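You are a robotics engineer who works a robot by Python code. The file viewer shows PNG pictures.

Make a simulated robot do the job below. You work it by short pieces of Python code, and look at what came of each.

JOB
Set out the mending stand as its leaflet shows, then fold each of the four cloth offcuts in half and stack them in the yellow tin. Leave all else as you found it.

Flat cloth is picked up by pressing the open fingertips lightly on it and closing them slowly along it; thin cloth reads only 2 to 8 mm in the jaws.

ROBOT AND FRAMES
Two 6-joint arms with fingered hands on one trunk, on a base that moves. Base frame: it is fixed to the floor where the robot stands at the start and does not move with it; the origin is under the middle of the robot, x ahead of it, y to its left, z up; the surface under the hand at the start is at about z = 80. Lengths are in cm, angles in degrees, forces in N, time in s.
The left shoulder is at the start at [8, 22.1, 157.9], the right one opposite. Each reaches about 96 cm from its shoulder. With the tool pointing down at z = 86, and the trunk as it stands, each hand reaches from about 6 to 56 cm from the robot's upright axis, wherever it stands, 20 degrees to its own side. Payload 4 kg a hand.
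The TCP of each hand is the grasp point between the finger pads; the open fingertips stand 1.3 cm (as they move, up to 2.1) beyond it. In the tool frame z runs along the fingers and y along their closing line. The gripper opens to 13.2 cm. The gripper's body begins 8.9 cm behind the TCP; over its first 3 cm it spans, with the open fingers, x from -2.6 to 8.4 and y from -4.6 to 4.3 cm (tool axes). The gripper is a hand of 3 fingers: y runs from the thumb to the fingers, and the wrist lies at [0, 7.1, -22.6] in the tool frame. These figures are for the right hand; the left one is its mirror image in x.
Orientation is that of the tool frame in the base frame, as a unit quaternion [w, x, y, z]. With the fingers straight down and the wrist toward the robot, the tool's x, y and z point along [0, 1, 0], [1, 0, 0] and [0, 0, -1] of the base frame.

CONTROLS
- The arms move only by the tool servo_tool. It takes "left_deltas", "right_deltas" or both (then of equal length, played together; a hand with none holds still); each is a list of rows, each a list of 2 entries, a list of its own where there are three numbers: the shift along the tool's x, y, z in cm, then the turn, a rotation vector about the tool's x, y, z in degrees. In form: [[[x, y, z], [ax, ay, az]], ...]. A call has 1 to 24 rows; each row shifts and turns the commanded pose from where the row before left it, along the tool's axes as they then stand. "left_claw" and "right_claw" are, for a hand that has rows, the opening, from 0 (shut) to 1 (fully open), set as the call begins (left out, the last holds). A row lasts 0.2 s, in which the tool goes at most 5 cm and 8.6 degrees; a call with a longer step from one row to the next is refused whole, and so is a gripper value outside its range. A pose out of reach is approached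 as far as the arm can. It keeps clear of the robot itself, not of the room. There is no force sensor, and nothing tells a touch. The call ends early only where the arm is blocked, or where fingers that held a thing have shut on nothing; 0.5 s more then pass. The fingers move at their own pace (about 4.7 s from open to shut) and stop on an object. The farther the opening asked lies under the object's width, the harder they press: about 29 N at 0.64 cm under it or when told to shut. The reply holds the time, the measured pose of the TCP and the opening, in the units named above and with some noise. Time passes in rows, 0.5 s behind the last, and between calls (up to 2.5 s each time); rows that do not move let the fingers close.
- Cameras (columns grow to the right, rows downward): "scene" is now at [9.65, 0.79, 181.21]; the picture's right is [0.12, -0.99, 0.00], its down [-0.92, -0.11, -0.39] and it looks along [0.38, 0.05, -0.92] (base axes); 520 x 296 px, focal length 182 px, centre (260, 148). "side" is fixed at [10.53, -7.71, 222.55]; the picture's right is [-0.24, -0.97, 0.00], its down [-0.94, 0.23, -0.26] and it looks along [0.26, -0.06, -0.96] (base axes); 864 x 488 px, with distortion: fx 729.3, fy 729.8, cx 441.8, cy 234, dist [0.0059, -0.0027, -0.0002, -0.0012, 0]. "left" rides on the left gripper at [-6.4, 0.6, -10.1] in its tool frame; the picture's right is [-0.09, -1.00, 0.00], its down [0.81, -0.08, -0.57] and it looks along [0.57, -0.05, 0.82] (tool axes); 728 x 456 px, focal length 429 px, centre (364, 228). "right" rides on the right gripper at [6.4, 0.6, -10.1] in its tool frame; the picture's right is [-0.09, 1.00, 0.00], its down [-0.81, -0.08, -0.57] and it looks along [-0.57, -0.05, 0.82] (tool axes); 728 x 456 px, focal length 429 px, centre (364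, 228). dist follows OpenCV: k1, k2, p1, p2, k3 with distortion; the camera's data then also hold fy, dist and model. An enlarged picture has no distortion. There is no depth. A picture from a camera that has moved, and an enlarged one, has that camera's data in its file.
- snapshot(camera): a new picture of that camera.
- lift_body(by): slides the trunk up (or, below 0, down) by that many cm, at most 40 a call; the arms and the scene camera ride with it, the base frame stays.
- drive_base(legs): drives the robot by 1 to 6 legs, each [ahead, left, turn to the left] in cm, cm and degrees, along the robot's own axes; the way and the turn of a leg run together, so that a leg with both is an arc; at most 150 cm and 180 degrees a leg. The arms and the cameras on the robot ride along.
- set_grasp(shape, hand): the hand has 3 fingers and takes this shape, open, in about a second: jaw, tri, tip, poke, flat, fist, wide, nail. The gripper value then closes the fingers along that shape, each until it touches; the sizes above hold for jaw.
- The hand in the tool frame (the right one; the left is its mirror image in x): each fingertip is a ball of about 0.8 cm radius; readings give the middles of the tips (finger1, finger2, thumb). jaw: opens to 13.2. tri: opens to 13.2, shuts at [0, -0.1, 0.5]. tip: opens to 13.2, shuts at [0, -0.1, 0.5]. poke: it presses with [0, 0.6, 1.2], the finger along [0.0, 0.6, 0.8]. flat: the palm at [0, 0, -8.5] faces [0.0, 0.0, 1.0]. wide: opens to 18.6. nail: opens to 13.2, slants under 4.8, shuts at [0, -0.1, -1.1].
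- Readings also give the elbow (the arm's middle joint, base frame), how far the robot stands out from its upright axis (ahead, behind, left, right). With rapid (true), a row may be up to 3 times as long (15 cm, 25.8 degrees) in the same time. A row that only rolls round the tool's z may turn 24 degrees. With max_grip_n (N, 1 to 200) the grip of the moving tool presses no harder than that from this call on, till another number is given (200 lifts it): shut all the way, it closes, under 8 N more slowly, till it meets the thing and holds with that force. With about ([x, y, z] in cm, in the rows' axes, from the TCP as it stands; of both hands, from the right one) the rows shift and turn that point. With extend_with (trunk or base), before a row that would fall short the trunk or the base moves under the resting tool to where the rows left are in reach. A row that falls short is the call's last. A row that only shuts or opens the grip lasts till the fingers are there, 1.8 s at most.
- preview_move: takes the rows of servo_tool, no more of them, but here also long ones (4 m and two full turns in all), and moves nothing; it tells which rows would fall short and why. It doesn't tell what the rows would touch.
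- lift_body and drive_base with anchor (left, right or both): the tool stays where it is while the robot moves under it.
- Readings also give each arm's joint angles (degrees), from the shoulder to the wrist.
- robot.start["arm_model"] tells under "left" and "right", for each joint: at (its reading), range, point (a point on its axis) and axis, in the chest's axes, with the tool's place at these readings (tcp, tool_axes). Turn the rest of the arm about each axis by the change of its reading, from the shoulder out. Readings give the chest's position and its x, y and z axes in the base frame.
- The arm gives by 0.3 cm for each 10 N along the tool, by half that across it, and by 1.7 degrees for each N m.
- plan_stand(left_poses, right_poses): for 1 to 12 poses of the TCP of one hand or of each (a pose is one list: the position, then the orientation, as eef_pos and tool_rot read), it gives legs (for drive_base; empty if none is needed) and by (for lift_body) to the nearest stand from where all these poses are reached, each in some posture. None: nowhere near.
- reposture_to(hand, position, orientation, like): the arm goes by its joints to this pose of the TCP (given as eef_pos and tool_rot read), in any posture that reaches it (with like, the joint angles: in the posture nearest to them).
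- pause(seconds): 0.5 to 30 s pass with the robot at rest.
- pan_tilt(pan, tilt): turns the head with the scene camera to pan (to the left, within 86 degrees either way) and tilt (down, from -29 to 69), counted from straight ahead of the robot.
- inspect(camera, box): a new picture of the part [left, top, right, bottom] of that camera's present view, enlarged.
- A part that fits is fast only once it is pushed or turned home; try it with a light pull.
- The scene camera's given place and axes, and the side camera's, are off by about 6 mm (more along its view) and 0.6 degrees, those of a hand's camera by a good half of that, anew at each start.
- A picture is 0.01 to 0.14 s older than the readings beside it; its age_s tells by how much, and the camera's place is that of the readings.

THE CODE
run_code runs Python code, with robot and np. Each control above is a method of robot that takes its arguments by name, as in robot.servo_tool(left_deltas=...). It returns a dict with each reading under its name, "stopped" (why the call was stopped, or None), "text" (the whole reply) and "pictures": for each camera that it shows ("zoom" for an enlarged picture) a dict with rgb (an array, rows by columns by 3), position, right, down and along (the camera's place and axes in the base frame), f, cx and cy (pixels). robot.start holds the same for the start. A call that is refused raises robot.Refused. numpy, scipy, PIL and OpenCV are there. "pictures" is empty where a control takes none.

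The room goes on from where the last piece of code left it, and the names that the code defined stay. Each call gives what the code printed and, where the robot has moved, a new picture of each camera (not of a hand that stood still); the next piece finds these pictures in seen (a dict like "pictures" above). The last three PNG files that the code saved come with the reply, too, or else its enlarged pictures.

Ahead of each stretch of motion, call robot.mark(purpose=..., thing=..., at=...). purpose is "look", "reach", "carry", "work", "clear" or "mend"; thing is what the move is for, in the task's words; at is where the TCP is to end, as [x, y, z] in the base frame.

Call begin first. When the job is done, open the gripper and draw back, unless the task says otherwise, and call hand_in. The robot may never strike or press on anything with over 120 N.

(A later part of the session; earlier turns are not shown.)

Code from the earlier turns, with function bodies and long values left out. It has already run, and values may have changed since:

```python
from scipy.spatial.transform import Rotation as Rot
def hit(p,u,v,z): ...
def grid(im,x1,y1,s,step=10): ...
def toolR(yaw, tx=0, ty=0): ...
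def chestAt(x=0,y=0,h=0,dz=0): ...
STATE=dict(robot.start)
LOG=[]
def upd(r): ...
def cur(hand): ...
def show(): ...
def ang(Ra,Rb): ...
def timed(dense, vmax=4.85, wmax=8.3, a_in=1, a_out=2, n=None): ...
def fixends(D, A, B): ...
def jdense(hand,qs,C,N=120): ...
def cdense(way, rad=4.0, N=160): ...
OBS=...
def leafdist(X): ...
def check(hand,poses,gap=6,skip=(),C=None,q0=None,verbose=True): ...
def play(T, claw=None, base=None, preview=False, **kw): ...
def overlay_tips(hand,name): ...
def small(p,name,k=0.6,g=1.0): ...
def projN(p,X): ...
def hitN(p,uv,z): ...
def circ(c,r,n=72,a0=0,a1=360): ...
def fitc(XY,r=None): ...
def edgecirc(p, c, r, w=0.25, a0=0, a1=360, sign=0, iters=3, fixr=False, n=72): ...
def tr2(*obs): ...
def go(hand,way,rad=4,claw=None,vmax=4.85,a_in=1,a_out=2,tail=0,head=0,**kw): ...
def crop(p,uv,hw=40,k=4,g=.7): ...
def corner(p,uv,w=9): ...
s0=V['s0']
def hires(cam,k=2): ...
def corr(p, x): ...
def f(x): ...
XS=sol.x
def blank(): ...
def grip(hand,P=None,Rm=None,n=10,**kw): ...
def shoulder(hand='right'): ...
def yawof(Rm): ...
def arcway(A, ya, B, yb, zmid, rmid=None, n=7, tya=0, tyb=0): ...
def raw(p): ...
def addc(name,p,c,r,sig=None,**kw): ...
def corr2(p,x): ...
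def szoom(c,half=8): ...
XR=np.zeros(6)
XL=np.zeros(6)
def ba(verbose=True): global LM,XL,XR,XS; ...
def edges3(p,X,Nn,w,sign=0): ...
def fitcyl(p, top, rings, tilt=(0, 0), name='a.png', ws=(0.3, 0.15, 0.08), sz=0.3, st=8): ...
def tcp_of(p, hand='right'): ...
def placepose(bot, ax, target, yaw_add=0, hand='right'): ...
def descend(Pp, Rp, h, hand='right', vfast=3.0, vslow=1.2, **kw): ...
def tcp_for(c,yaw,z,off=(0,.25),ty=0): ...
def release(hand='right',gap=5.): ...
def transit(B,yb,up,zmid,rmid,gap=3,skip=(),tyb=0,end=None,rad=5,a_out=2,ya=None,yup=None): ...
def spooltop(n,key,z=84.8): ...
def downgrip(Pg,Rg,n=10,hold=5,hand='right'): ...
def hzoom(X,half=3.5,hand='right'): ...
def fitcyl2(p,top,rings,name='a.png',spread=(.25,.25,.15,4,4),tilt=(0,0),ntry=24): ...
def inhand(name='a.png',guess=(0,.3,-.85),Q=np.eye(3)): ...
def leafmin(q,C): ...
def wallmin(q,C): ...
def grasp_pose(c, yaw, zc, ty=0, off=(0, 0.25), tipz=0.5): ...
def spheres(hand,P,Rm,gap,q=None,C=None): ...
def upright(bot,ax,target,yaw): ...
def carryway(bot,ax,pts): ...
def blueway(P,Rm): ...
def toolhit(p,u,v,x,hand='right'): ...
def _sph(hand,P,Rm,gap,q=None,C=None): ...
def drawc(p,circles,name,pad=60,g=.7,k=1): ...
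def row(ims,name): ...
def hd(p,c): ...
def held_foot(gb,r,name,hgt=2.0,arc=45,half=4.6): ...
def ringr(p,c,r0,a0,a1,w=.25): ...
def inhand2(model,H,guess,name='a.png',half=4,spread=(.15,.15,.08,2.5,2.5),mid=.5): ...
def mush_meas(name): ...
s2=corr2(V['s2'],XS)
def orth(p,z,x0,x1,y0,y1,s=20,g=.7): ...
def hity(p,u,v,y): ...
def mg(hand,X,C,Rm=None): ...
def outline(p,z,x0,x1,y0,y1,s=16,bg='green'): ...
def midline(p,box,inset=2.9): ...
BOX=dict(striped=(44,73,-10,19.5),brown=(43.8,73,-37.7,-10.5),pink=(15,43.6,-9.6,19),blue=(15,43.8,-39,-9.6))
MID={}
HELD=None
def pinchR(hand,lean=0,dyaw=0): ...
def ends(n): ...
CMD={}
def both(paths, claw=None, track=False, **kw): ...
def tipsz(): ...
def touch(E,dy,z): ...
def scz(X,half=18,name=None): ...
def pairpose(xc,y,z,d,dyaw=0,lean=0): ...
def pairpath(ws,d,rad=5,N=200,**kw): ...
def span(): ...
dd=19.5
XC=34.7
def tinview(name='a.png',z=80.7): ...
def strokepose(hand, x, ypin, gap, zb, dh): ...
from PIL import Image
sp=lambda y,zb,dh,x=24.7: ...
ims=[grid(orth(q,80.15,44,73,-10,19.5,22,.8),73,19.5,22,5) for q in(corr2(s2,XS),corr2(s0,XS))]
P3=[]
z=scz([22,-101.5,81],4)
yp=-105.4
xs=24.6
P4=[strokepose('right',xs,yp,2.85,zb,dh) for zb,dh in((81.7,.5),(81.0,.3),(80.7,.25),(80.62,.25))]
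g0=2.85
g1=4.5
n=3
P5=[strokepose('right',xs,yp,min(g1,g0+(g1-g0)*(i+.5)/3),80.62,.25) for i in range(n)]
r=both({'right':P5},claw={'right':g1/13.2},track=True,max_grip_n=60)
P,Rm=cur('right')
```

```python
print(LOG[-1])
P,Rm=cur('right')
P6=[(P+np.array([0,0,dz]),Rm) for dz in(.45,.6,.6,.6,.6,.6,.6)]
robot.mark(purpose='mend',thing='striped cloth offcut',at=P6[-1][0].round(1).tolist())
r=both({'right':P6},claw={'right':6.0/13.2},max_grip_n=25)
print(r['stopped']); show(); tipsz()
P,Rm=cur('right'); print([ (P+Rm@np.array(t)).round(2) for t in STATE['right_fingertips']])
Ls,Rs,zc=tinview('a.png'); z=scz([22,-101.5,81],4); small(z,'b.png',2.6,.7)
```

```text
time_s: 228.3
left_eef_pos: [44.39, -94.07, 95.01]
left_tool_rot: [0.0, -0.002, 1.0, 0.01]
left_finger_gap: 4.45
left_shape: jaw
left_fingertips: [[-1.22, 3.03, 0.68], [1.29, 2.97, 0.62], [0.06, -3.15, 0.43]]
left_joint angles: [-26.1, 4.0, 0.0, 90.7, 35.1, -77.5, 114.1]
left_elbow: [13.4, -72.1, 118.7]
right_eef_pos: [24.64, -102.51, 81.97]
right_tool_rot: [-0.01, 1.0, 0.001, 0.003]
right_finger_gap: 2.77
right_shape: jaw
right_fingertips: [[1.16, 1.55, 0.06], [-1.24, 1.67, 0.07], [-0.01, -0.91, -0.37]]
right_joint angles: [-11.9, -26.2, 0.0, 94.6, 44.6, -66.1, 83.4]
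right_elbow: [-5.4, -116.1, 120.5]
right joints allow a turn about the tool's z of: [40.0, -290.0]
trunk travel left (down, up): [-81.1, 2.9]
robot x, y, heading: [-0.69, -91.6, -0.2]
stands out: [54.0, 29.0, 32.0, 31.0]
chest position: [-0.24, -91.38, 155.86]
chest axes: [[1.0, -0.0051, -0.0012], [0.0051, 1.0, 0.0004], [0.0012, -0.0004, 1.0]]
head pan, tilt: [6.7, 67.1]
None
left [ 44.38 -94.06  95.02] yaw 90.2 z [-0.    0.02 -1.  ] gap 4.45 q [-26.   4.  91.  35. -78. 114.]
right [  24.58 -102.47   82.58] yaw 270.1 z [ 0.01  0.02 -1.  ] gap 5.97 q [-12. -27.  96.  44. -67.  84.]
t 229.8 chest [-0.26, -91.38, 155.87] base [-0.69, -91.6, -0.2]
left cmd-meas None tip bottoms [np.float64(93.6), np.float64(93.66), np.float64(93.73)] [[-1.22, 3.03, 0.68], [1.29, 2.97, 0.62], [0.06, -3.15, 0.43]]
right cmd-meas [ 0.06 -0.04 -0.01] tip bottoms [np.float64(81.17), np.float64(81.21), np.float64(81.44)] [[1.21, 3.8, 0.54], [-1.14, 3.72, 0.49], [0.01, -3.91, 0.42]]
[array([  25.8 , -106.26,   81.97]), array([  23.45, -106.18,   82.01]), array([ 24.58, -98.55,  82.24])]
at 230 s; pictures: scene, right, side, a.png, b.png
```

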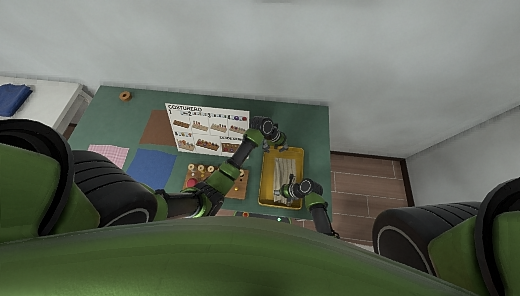

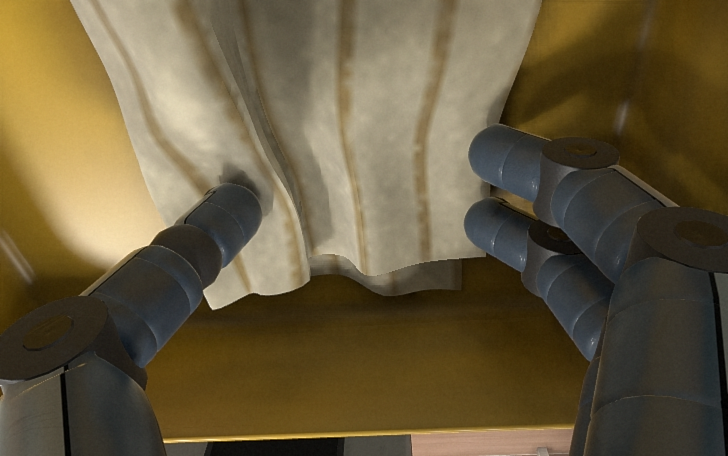

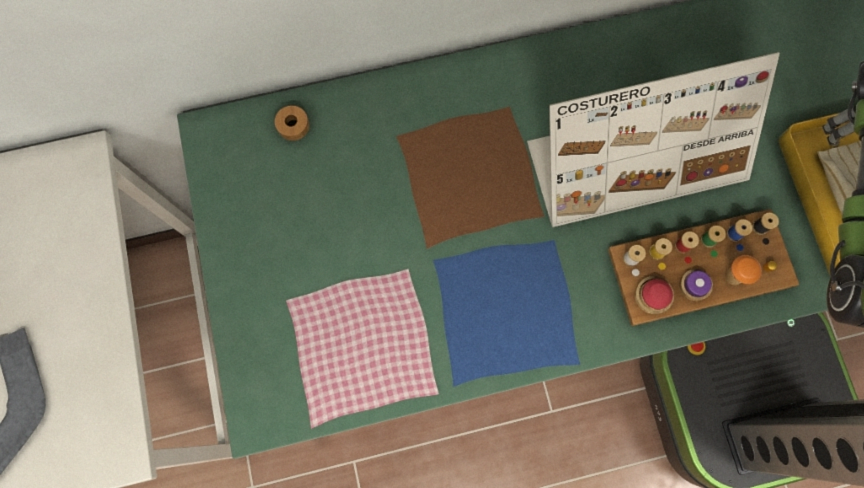

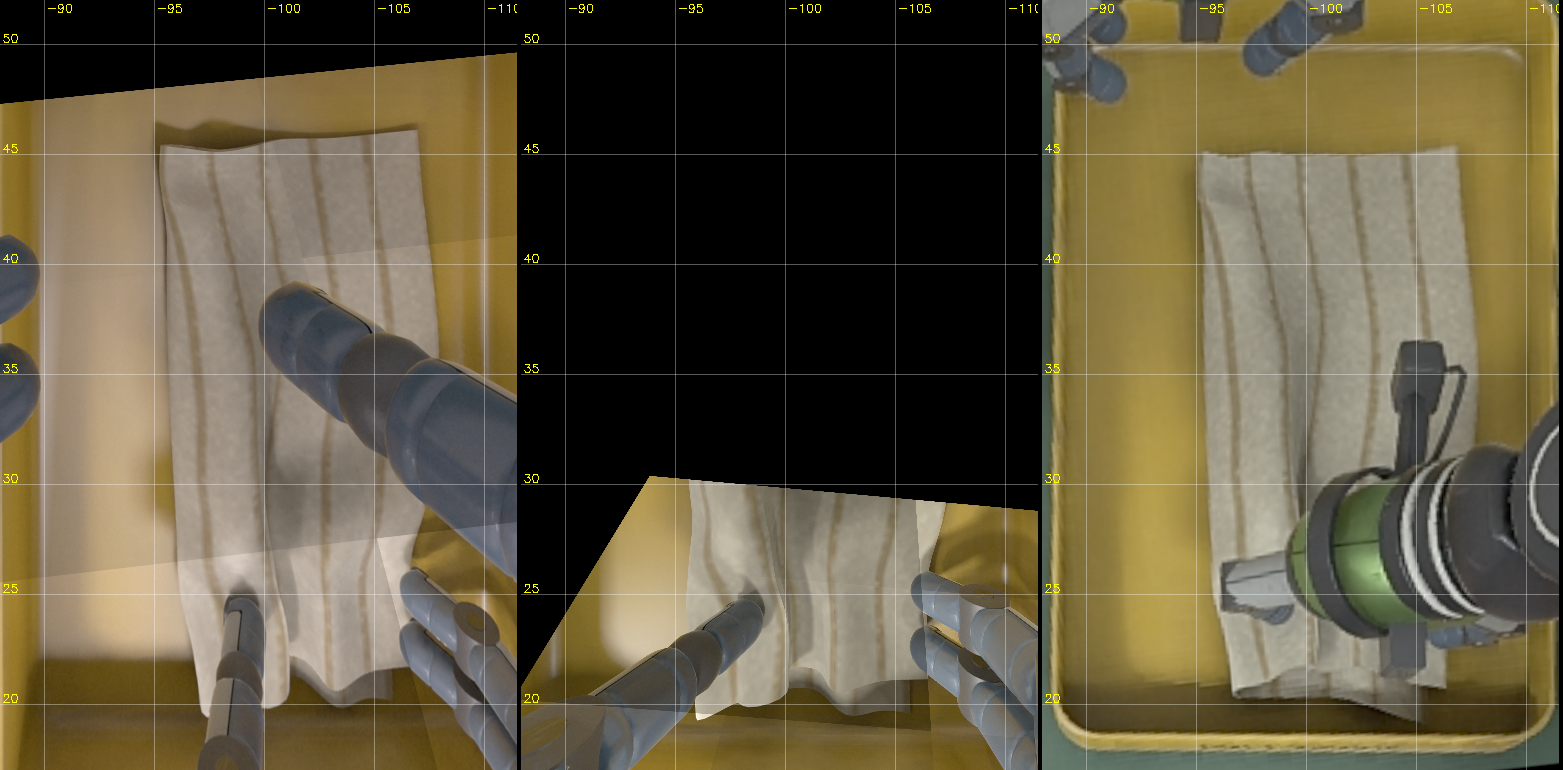

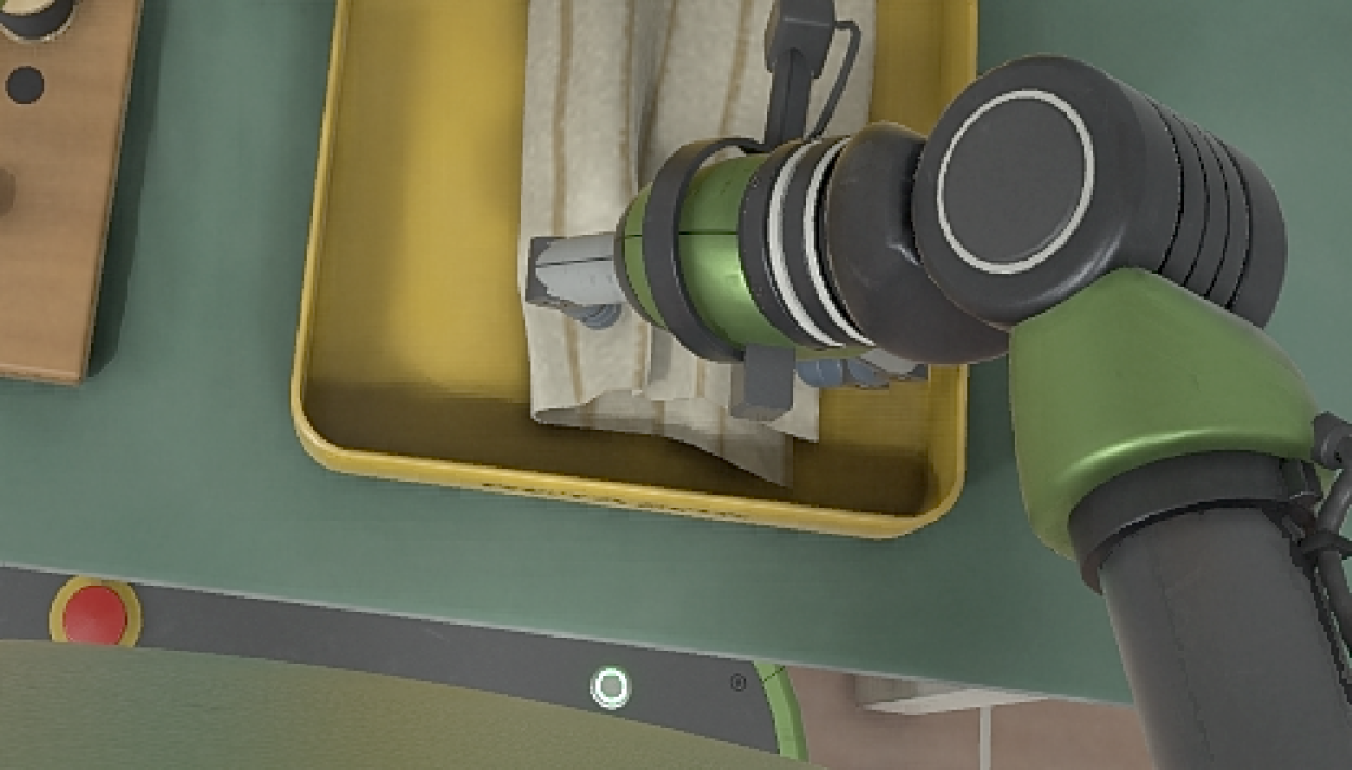

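```python
def thumbpose(x,y,zb,lean,gap=5.97):
    Rm=Rot.from_euler('x',lean,degrees=True).as_matrix()@toolR(270)
    return np.array([x,y,zb+.8])-Rm@np.array([0,-gap/2-.9,.42]),Rm
P7=[thumbpose(24.6,y,zb,l) for y,zb,l in((-98.55,81.3,-4),(-98.2,81.15,-7),(-97.5,81.1,-8),(-96.7,81.1,-8),(-96.0,81.15,-8),(-95.6,81.8,-8),(-95.5,83.5,-6),(-95.5,85.5,-3))]
print([p[0].round(1) for p in P7])
robot.mark(purpose='mend',thing='striped cloth offcut',at=P7[-1][0].round(1).tolist())
r=both({'right':P7},track=True)
print(r['stopped']); show()
Ls,Rs,zc=tinview('a.png'); z=scz([22,-101.5,81],4); small(z,'b.png',2.6,.7)
```

```text
[array([  24.6, -102.4,   82.8]), array([  24.6, -102. ,   82.8]), array([  24.6, -101.3,   82.9]), array([  24.6, -100.5,   82.9]), array([ 24.6, -99.8,  82.9]), array([ 24.6, -99.4,  83.6]), array([ 24.6, -99.3,  85.1]), array([ 24.6, -99.4,  86.9])]
None
left [ 44.36 -94.06  95.01] yaw 90.2 z [-0.    0.02 -1.  ] gap 4.45 q [-26.   4.  91.  35. -78. 114.]
right [ 24.56 -99.36  86.94] yaw 270.1 z [ 0.   -0.05 -1.  ] gap 5.97 q [-26. -27. 105.  37. -65. 103.]
t 232.0 chest [-0.28, -91.38, 155.87] base [-0.7, -91.6, -0.2]
at 232 s; pictures: scene, right, side, a.png, b.png
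```

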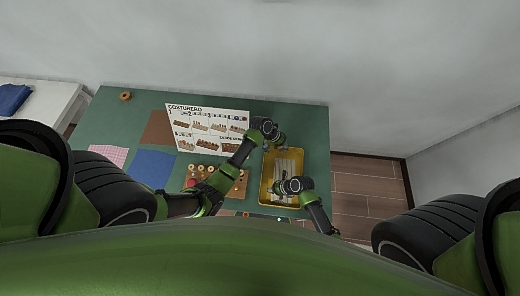

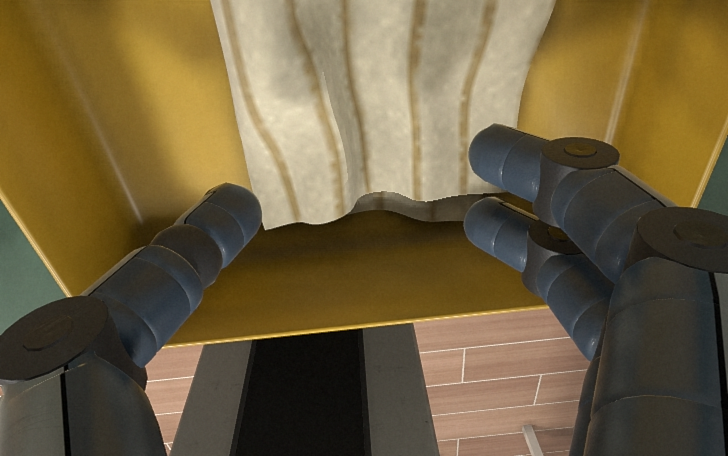

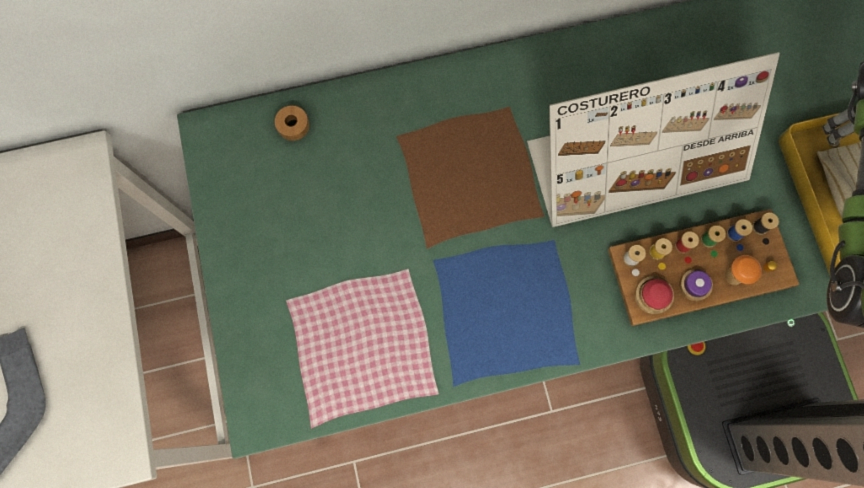

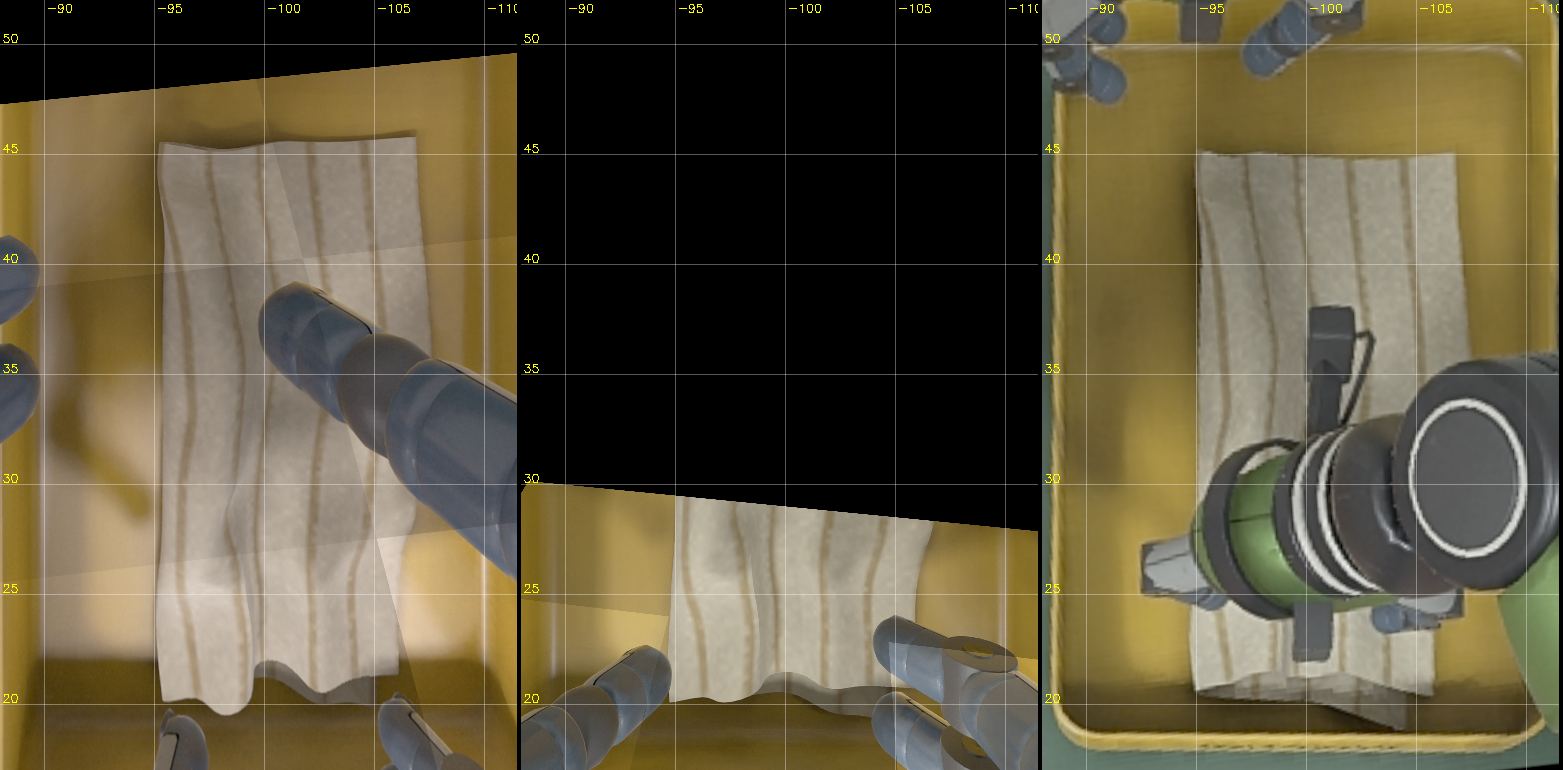

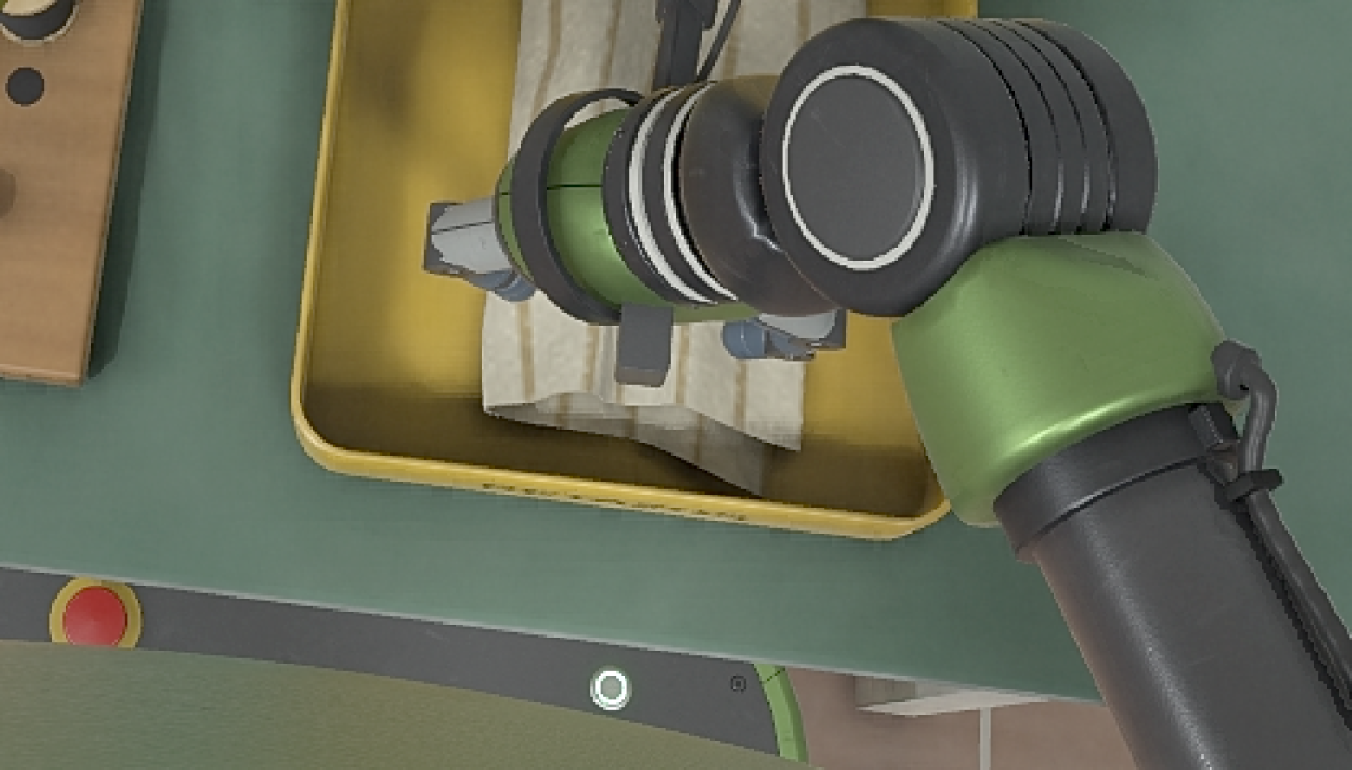

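```python
S3=corr2(hires('side',4),XS)
for n in('blue','pink','brown'):
    m=midline(S3,BOX[n]); print(n,[tuple(float(v) for v in t) for t in m])
    if n=='blue': MID[n]=m
im=grid(orth(S3,80.15,12,76,-44,22,14,.7),76,22,14,5); Image.fromarray(im).save('a.png')
print(dd,XC, OBS)
```

```text
blue [(19.82, -23.48, 24.88), (29.64, -24.69, 25.56), (39.46, -25.22, 24.75)]
pink [(19.94, 4.69, 24.75), (29.76, 4.31, 25.38), (39.58, 4.72, 24.81)]
brown [(48.84, -24.56, 24.62), (58.66, -24.75, 25.38), (68.47, -24.19, 24.88)]
19.5 34.7 {'yellow': (np.float64(32.94), np.float64(-56.23), 1.6, 86.9), 'mush': (77.72, 8.85, 3.4, 82.5), 'red': (np.float64(32.91), np.float64(-61.62), 1.6, 86.9), 'white': (np.float64(32.94), np.float64(-50.81), 1.6, 86.95), 'green': (np.float64(32.908336071871275), np.float64(-67.15342077150349), 1.6, 86.95), 'socket': (24.5, -69.4, 1.8, 85.9), 'blue': (np.float64(32.87), np.float64(-72.57), 1.6, 86.95), 'black': (np.float64(32.83560968651784), np.float64(-77.97428153282603), 1.6, 86.95), 'ringA': (24.8, -52.93, 3.7, 83.3), 'ringB': (24.68, -61.4, 3.1, 83.3), 'cushion': (np.float64(24.82), np.float64(-52.9), 3, 86.2), 'tape': (np.float64(24.77), np.float64(-61.35), 2.4, 84.6), 'cap': (np.float64(24.68), np.float64(-69.32), 2.8, 89.8), 'thimble': (np.float64(24.66), np.float64(-76.39), 0.9, 84.4)}
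at 232 s; pictures: a.png
```

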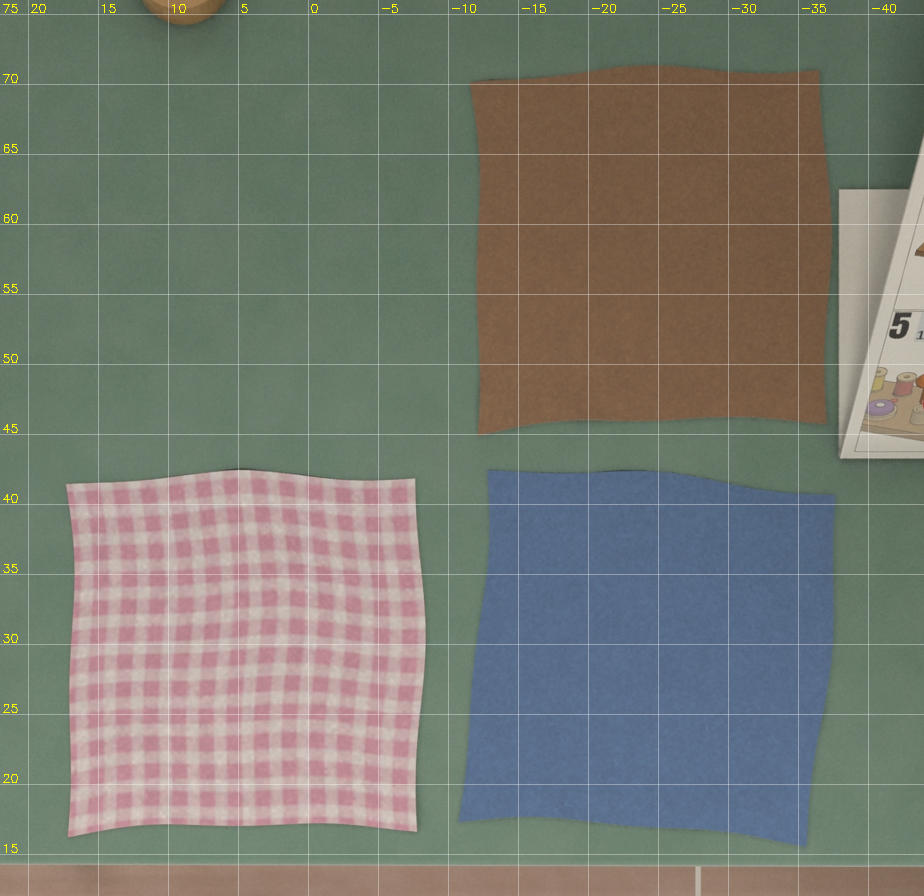

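```python
E,dy=ends('blue'); print(E,dy)
for by in(-22,-24.5,-27):
  C=chestAt(0,by,-2) if chestAt.__code__.co_argcount<=3 else None
  print(by,C if C is None else '')
blank()
```

```text
{'right': array([ 19.82, -23.58]), 'left': array([ 39.46, -25.32])} -5.0628840486059445
-22 None
-24.5 None
-27 None
at 232 s; pictures: a.png
```

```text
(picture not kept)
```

```python
print(HELD)
for by in(-20,-24.5,-29):
    C=chestAt(0,by,0,-2); print('base y',by)
    for h in E:
        ps=[(np.r_[E[h],z],pinchR(h,0,dy)) for z in(95,92,89,86,83,81.25)]
        check(h,ps,4.5,C=C)
        ps=[(np.r_[E[h],z],pinchR(h,0,dy)) for z in(85,92,99,106.5)]
        check(h,ps,1,C=C)
C=chestAt(0,-92,0,-2); XC=33.6
ws=[(XC,-97,106.5,0,0),(XC,-114,104,0,-8),(XC,-117.5,99,0,-14),(XC,-116.5,95,0,-14),(XC,-109.5,91,0,-14),(XC,-102,86.2,0,-14),(XC,-97.5,83.8,0,-14),(XC,-94.6,84.8,0,-6),(XC,-94.5,95,0,0)]
for h in E: check(h,[pairpose(*w[:3],dd,*w[3:])[h] for w in ws],2,C=C)
```

```text
None
base y -20
right 6 rows; joint margin (np.float64(25.2), 0, [-47.0, -34.0, 122.0, 27.0, -58.0, 134.0]) max step 31 end q [-47. -27.  94.  37. -40. 120.] near: {'table': (-0.2, 'tip', 5)}
right 4 rows; joint margin (np.float64(6.2), 3, [-47.0, -33.0, 141.0, 24.0, -76.0, 143.0]) max step 21 end q [-47. -33. 141.  24. -76. 143.] near: {'table': (3.6, 'tip', 0)}
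left 6 rows; joint margin (np.float64(38.0), 0, [-33.0, -0.0, 95.0, 35.0, -77.0, 115.0]) max step 7 end q [-33.   5.  65.  41. -57.  99.] near: {'table': (-0.2, 'tip', 5)}
left 4 rows; joint margin (np.float64(22.2), 3, [-33.0, 2.0, 112.0, 34.0, -93.0, 126.0]) max step 16 end q [-33.   2. 112.  34. -93. 126.] near: {'table': (3.6, 'tip', 0)}
base y -24.5
right 6 rows; joint margin (np.float64(27.2), 0, [-56.0, -28.0, 119.0, 21.0, -57.0, 145.0]) max step 42 end q [-56. -22.  91.  30. -38. 132.] near: {'table': (-0.2, 'tip', 5)}
right 4 rows; joint margin (np.float64(9.8), 3, [-56.0, -27.0, 137.0, 18.0, -76.0, 152.0]) max step 33 end q [-56. -27. 137.  18. -76. 152.] near: {'table': (3.6, 'tip', 0)}
left 6 rows; joint margin (np.float64(34.3), 0, [-27.0, -4.0, 99.0, 36.0, -81.0, 111.0]) max step 8 end q [-27.   1.  70.  42. -62.  95.] near: {'table': (-0.2, 'tip', 5)}
left 4 rows; joint margin (np.float64(18.7), 3, [-27.0, -1.0, 115.0, 36.0, -96.0, 122.0]) max step 14 end q [-27.  -1. 115.  36. -96. 122.] near: {'table': (3.6, 'tip', 0)}
base y -29
right 6 rows; joint margin (np.float64(19.4), 0, [-62.0, -22.0, 115.0, 17.0, -57.0, 153.0]) max step 49 end q [-62. -17.  87.  25. -36. 142.] near: {'table': (-0.2, 'tip', 5)}
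right 4 rows; joint margin (np.float64(13.6), 3, [-62.0, -20.0, 133.0, 15.0, -77.0, 158.0]) max step 42 end q [-62. -20. 133.  15. -77. 158.] near: {'table': (3.6, 'tip', 0)}
left 6 rows; joint margin (np.float64(30.2), 0, [-20.0, -6.0, 102.0, 38.0, -85.0, 105.0]) max step 11 end q [-20.  -2.  73.  42. -66.  90.] near: {'table': (-0.2, 'tip', 5)}
left 4 rows; joint margin (np.float64(14.8), 3, [-20.0, -4.0, 118.0, 38.0, -100.0, 117.0]) max step 20 end q [ -20.   -4.  118.   38. -100.  117.] near: {'table': (3.6, 'tip', 0)}
right 9 rows; joint margin (np.float64(6.9), 1, [12.0, -34.0, 138.0, 32.0, -108.0, 87.0]) max step 45 end q [-40. -27. 118.  32. -67. 123.] near: {'table': (2.0, 'tip', 6)}
left 9 rows; joint margin (np.float64(23.9), 0, [-30.0, 6.0, 107.0, 33.0, -91.0, 127.0]) max step 22 end q [-27.   2.  93.  35. -77. 114.] near: {'table': (2.1, 'tip', 6)}
at 232 s; pictures: none, as the robot has not moved
```

```python
robot.mark(purpose='clear',thing='striped cloth offcut',at=[21,-94,95])
r=go('right',[([21.0,-94.0,95],pinchR('right',0,-3))],claw=4.5/13.2); print(r['stopped'])
def drive_to(x,y,h=0):
    bx,by,bh=STATE['robot x, y, heading']; c,s=np.cos(np.radians(bh)),np.sin(np.radians(bh)); d=np.array([x-bx,y-by])
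    return [float(c*d[0]+s*d[1]),float(-s*d[0]+c*d[1]),0.]
robot.mark(purpose='reach',thing='blue cloth offcut',at=[21,-24.4,95])
r=upd(robot.drive_base(legs=[drive_to(-0.5,-22)])); print(r['stopped']); show()
```

```text
None
None
left [ 44.67 -24.25  95.03] yaw 90.3 z [-0.    0.02 -1.  ] gap 4.45 q [-26.   4.  91.  35. -78. 114.]
right [ 21.31 -24.22  95.06] yaw 267.3 z [-0.01 -0.02 -1.  ] gap 4.52 q [-44. -30. 120.  29. -63. 130.]
t 237.2 chest [0.03, -21.49, 155.87] base [-0.14, -22.03, -0.2]
at 237 s; pictures: scene, right, left, side
```

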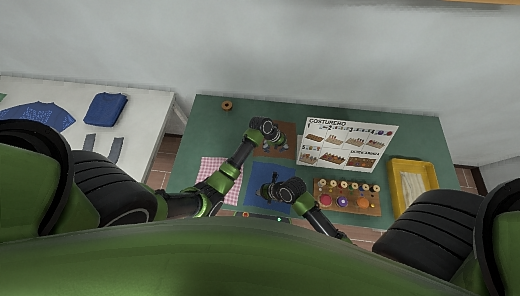

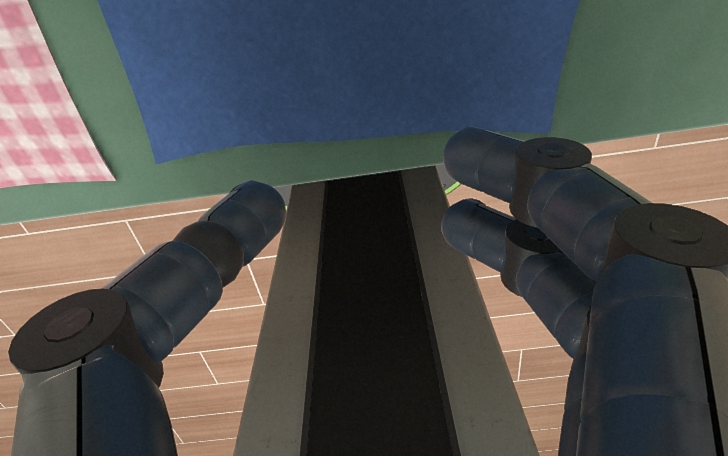

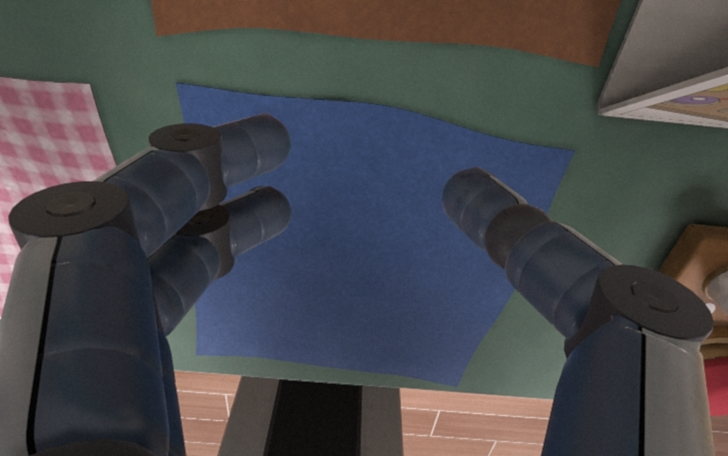

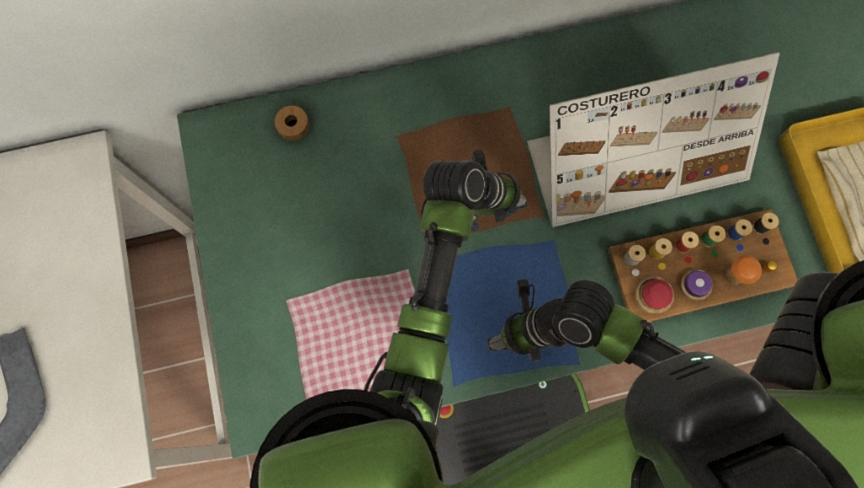

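```python
Rr=corr2(dict(seen['right']),XR); Ll=corr2(dict(seen['left']),XL)
for nm,p,pts in(('R near',Rr,[(157,163),(551,132)]),('L far',Ll,[(176,83),(573,150)]),('L near',Ll,[(197,354),(458,386)])):
    X=[hit(p,u,v,80.2) for u,v in pts]; print(nm,X,'mid',(X[0]+X[1])/2)
print('side: near (17.4,-10.7) (15.6,-35.5); far (42.5,-12.8) (40.7,-37.6)')
```

```text
R near [array([ 17.35, -10.85,  80.2 ]), array([ 15.64, -35.61,  80.2 ])] mid [ 16.49 -23.23  80.2 ]
L far [array([ 42.7 , -13.31,  80.2 ]), array([ 41.06, -37.54,  80.2 ])] mid [ 41.88 -25.43  80.2 ]
L near [array([ 18.19, -11.49,  80.2 ]), array([ 16.38, -35.86,  80.2 ])] mid [ 17.28 -23.67  80.2 ]
side: near (17.4,-10.7) (15.6,-35.5); far (42.5,-12.8) (40.7,-37.6)
at 237 s; pictures: none, as the robot has not moved
```

```python
def descend(E,dy,z=81.25,via=None):
    D={h:cdense([cur(h)]+([via[h]] if via else [])+[(np.r_[E[h],87.],pinchR(h,0,dy)),(np.r_[E[h],82.6],pinchR(h,0,dy))],3,200) for h in('right','left')}
    T=timed(D,vmax=4.2,a_in=1,a_out=2)
    for h in T: T[h]+=[(np.r_[E[h],zz],pinchR(h,0,dy)) for zz in(81.85,z+.15,z)]
    return T
E,dy=ends('blue'); T=descend(E,dy); print([p[0].round(1) for p in T['left']])
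for h in T: check(h,T[h],4.5)
robot.mark(purpose='reach',thing='blue cloth offcut',at=[*E['right'].round(1).tolist(),81.3])
r=both(T); print(r['stopped']); show(); tipsz()
```

```text
[array([ 43.6, -24.5,  93.4]), array([ 41.5, -24.9,  90.1]), array([ 39.8, -25.3,  86.5]), array([ 39.5, -25.3,  83.9]), array([ 39.5, -25.3,  82.6]), array([ 39.5, -25.3,  81.8]), array([ 39.5, -25.3,  81.4]), array([ 39.5, -25.3,  81.2])]
right 8 rows; joint margin (np.float64(30.0), 0, [-45.0, -30.0, 117.0, 29.0, -60.0, 129.0]) max step 7 end q [-49. -25.  93.  35. -40. 123.] near: {'table': (-0.2, 'tip', 7)}
left 8 rows; joint margin (np.float64(39.5), 0, [-27.0, 4.0, 88.0, 36.0, -76.0, 112.0]) max step 6 end q [-30.   4.  66.  41. -59.  97.] near: {'table': (-0.2, 'tip', 7)}
None
left [ 39.42 -25.62  81.52] yaw 85.0 z [-0.    0.01 -1.  ] gap 4.45 q [-31.   4.  68.  41. -60.  98.]
right [ 19.82 -23.72  81.53] yaw 265.0 z [ 0.   -0.01 -1.  ] gap 4.48 q [-50. -26.  94.  35. -40. 123.]
t 239.2 chest [-0.11, -21.87, 155.9] base [-0.16, -21.56, -0.5]
left cmd-meas [ 0.04  0.3  -0.27] tip bottoms [np.float64(80.28), np.float64(80.14), np.float64(80.25)] [[-1.18, 3.12, 0.48], [1.29, 2.97, 0.62], [-0.02, -3.14, 0.43]]
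right cmd-meas [ 0.    0.14 -0.28] tip bottoms [np.float64(80.33), np.float64(80.24), np.float64(80.31)] [[1.21, 3.12, 0.44], [-1.31, 2.96, 0.52], [0.05, -3.16, 0.38]]
at 239 s; pictures: scene, right, left, side
```

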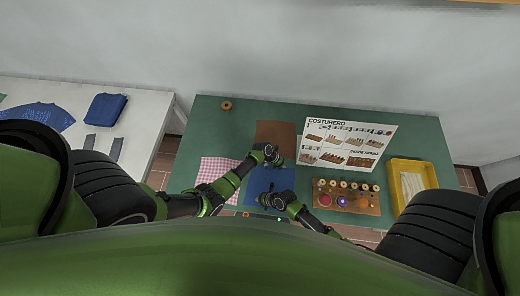

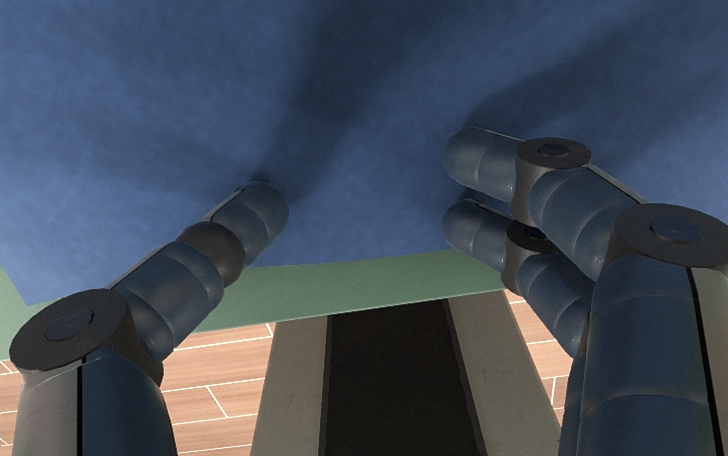

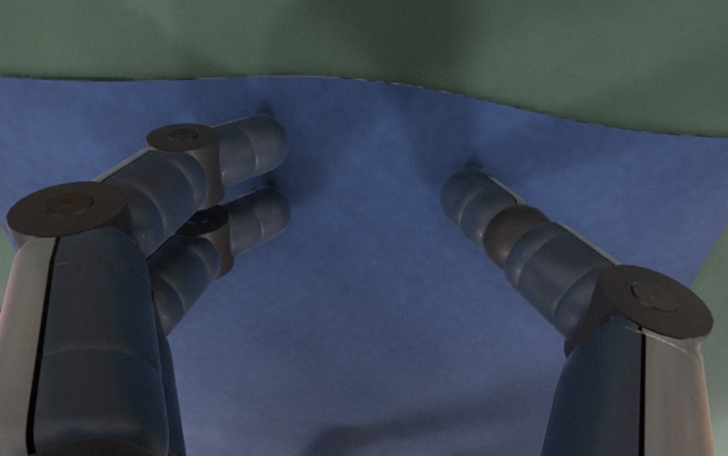

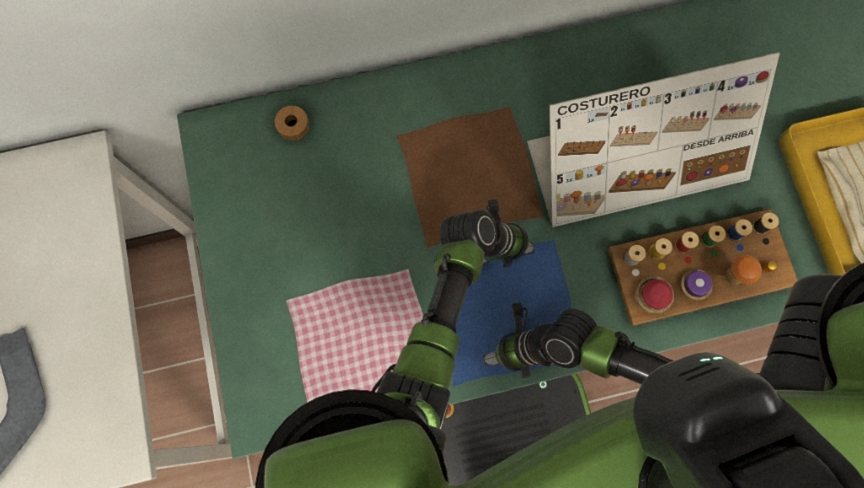

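```python
robot.mark(purpose='work',thing='blue cloth offcut',at=[*E['right'].round(1).tolist(),81.5])
r=both({h:[CMD[h]]*9 for h in E},claw={'left':0,'right':0},track=True,max_grip_n=25)
print(r['stopped']); show(); tipsz()
a=hzoom(cur('right')[0],3.5,'right'); b=hzoom(cur('left')[0],3.5,'left'); small(a,'a.png',1.4,.6); small(b,'b.png',1.4,.6)
```

```text
None
left [ 39.35 -25.56  81.32] yaw 85.0 z [-0.    0.02 -1.  ] gap 0.76 q [-30.   4.  68.  41. -60.  98.]
right [ 19.85 -23.89  81.41] yaw 264.8 z [-0.   -0.02 -1.  ] gap 1.14 q [-50. -25.  94.  34. -40. 124.]
t 242.9 chest [-0.05, -21.93, 155.87] base [-0.16, -21.56, -0.5]
left cmd-meas [ 0.11  0.24 -0.07] tip bottoms [np.float64(80.47), np.float64(80.21), np.float64(80.39)] [[-1.15, -0.11, 0.04], [1.15, -0.54, 0.3], [-0.06, -1.61, 0.1]]
right cmd-meas [-0.03  0.31 -0.16] tip bottoms [np.float64(80.45), np.float64(80.4), np.float64(80.47)] [[1.22, -0.18, 0.16], [-1.19, 0.05, 0.21], [-0.06, -1.61, 0.11]]
at 243 s; pictures: scene, right, left, side, a.png, b.png
```

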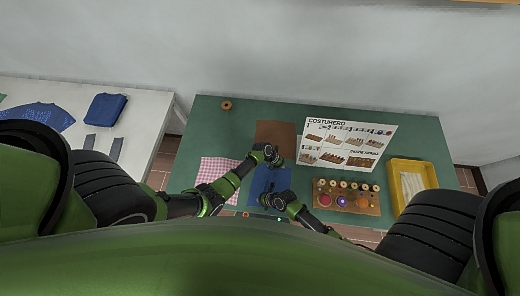

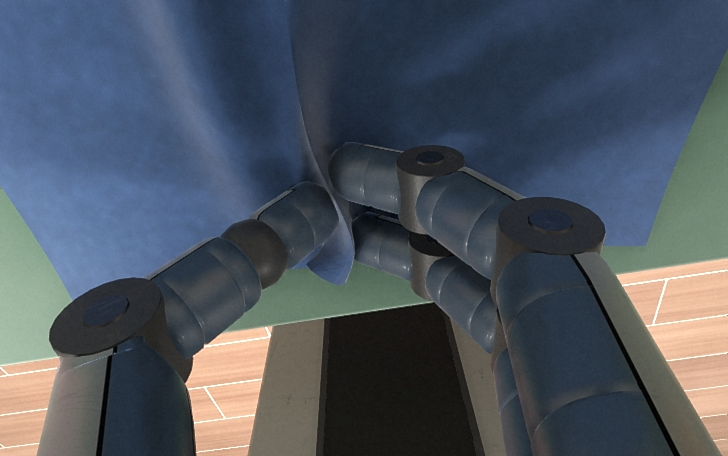

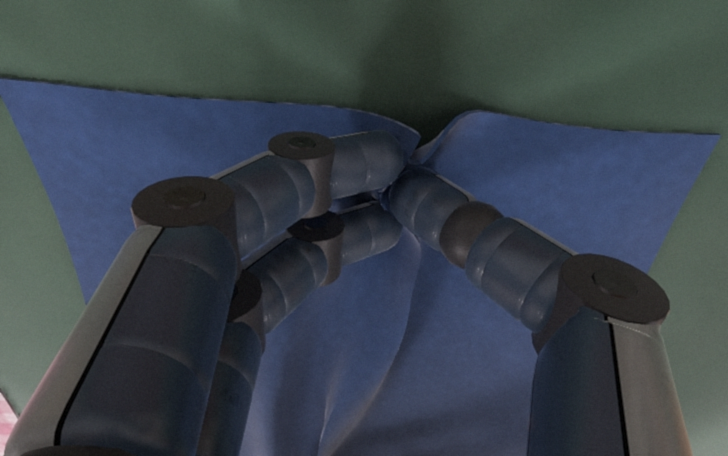

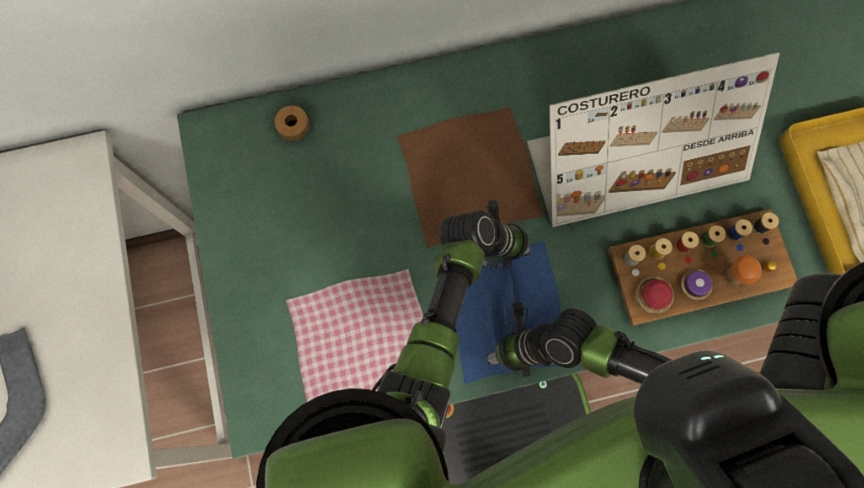

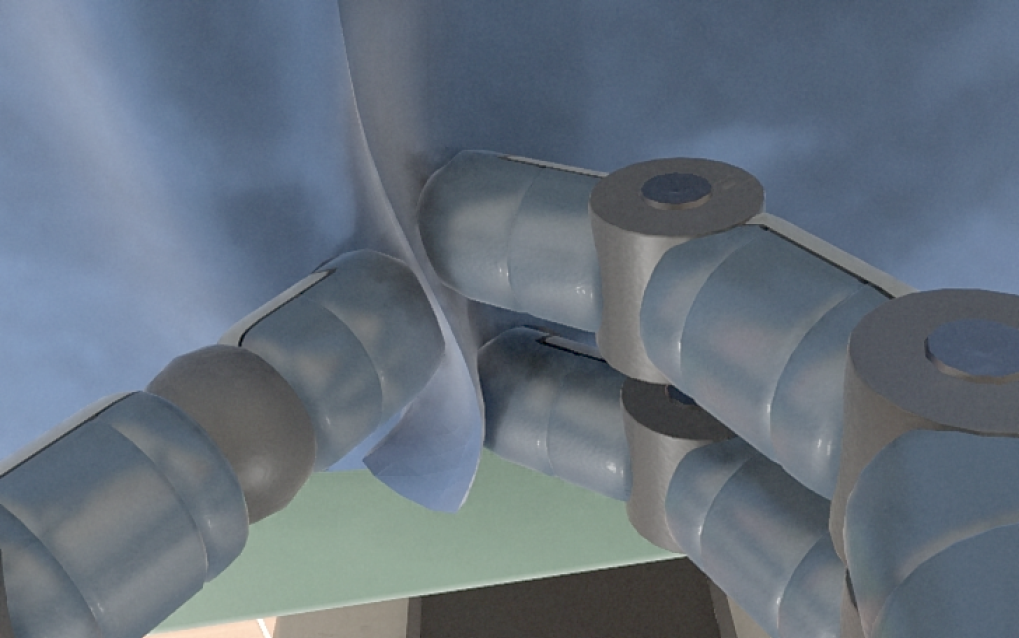

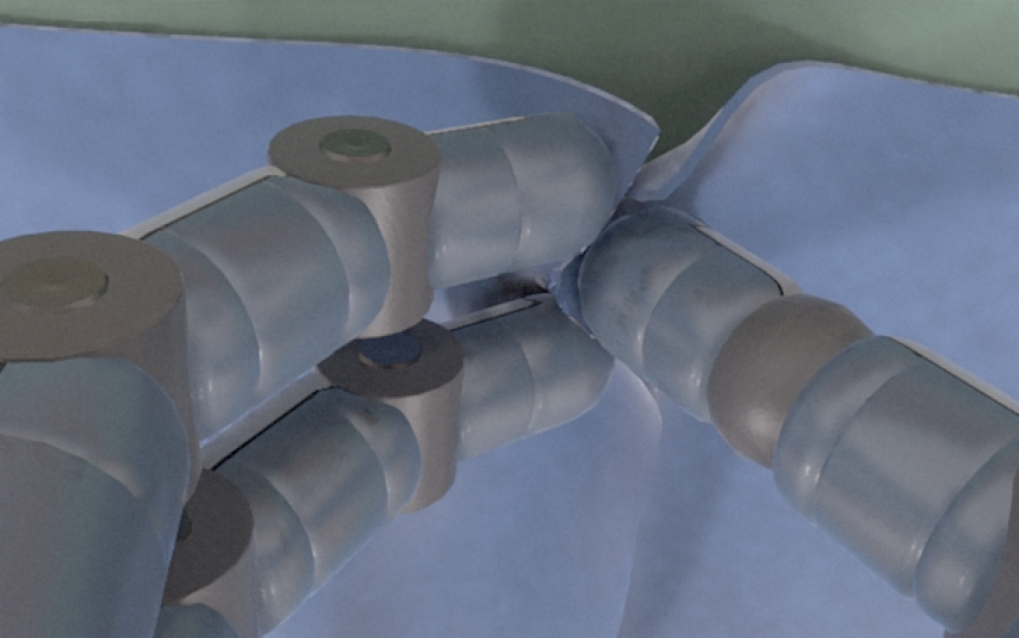

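```python
dd=span()-.05; c=(cur('left')[0]+cur('right')[0])/2; print(dd,c)
bx,by,_=STATE['robot x, y, heading']
T=pairpath([(c[0],c[1],92,dy,0),(XC+bx,by-5,106.5,0,0)],dd,rad=5,vmax=2.6,a_in=3,a_out=3)
for h in T: check(h,T[h],1)
robot.mark(purpose='work',thing='blue cloth offcut',at=T['right'][-1][0].round(1).tolist())
r=both(T); print(r['stopped']); show()
z=scz([34,by-5,100],16,'a.png')
```

```text
19.521586547850433 [ 29.6  -24.73  81.36]
right 13 rows; joint margin (np.float64(9.4), 12, [-34.0, -27.0, 138.0, 32.0, -87.0, 129.0]) max step 6 end q [-34. -27. 138.  32. -87. 129.] near: {'table': (0.7, 'tip', 0)}
left 13 rows; joint margin (np.float64(23.5), 12, [-29.0, 6.0, 107.0, 33.0, -91.0, 127.0]) max step 6 end q [-29.   6. 107.  33. -91. 127.] near: {'table': (0.6, 'tip', 0)}
None
left [ 43.24 -26.59 106.4 ] yaw 89.8 z [ 0.    0.02 -1.  ] gap 0.72 q [-30.   6. 108.  33. -91. 127.]
right [ 23.73 -26.56 106.28] yaw 269.8 z [ 0.   -0.01 -1.  ] gap 1.03 q [-34. -28. 138.  32. -86. 129.]
t 246.0 chest [0.04, -21.9, 155.87] base [-0.16, -21.56, -0.5]
at 246 s; pictures: scene, right, left, side, a.png
```

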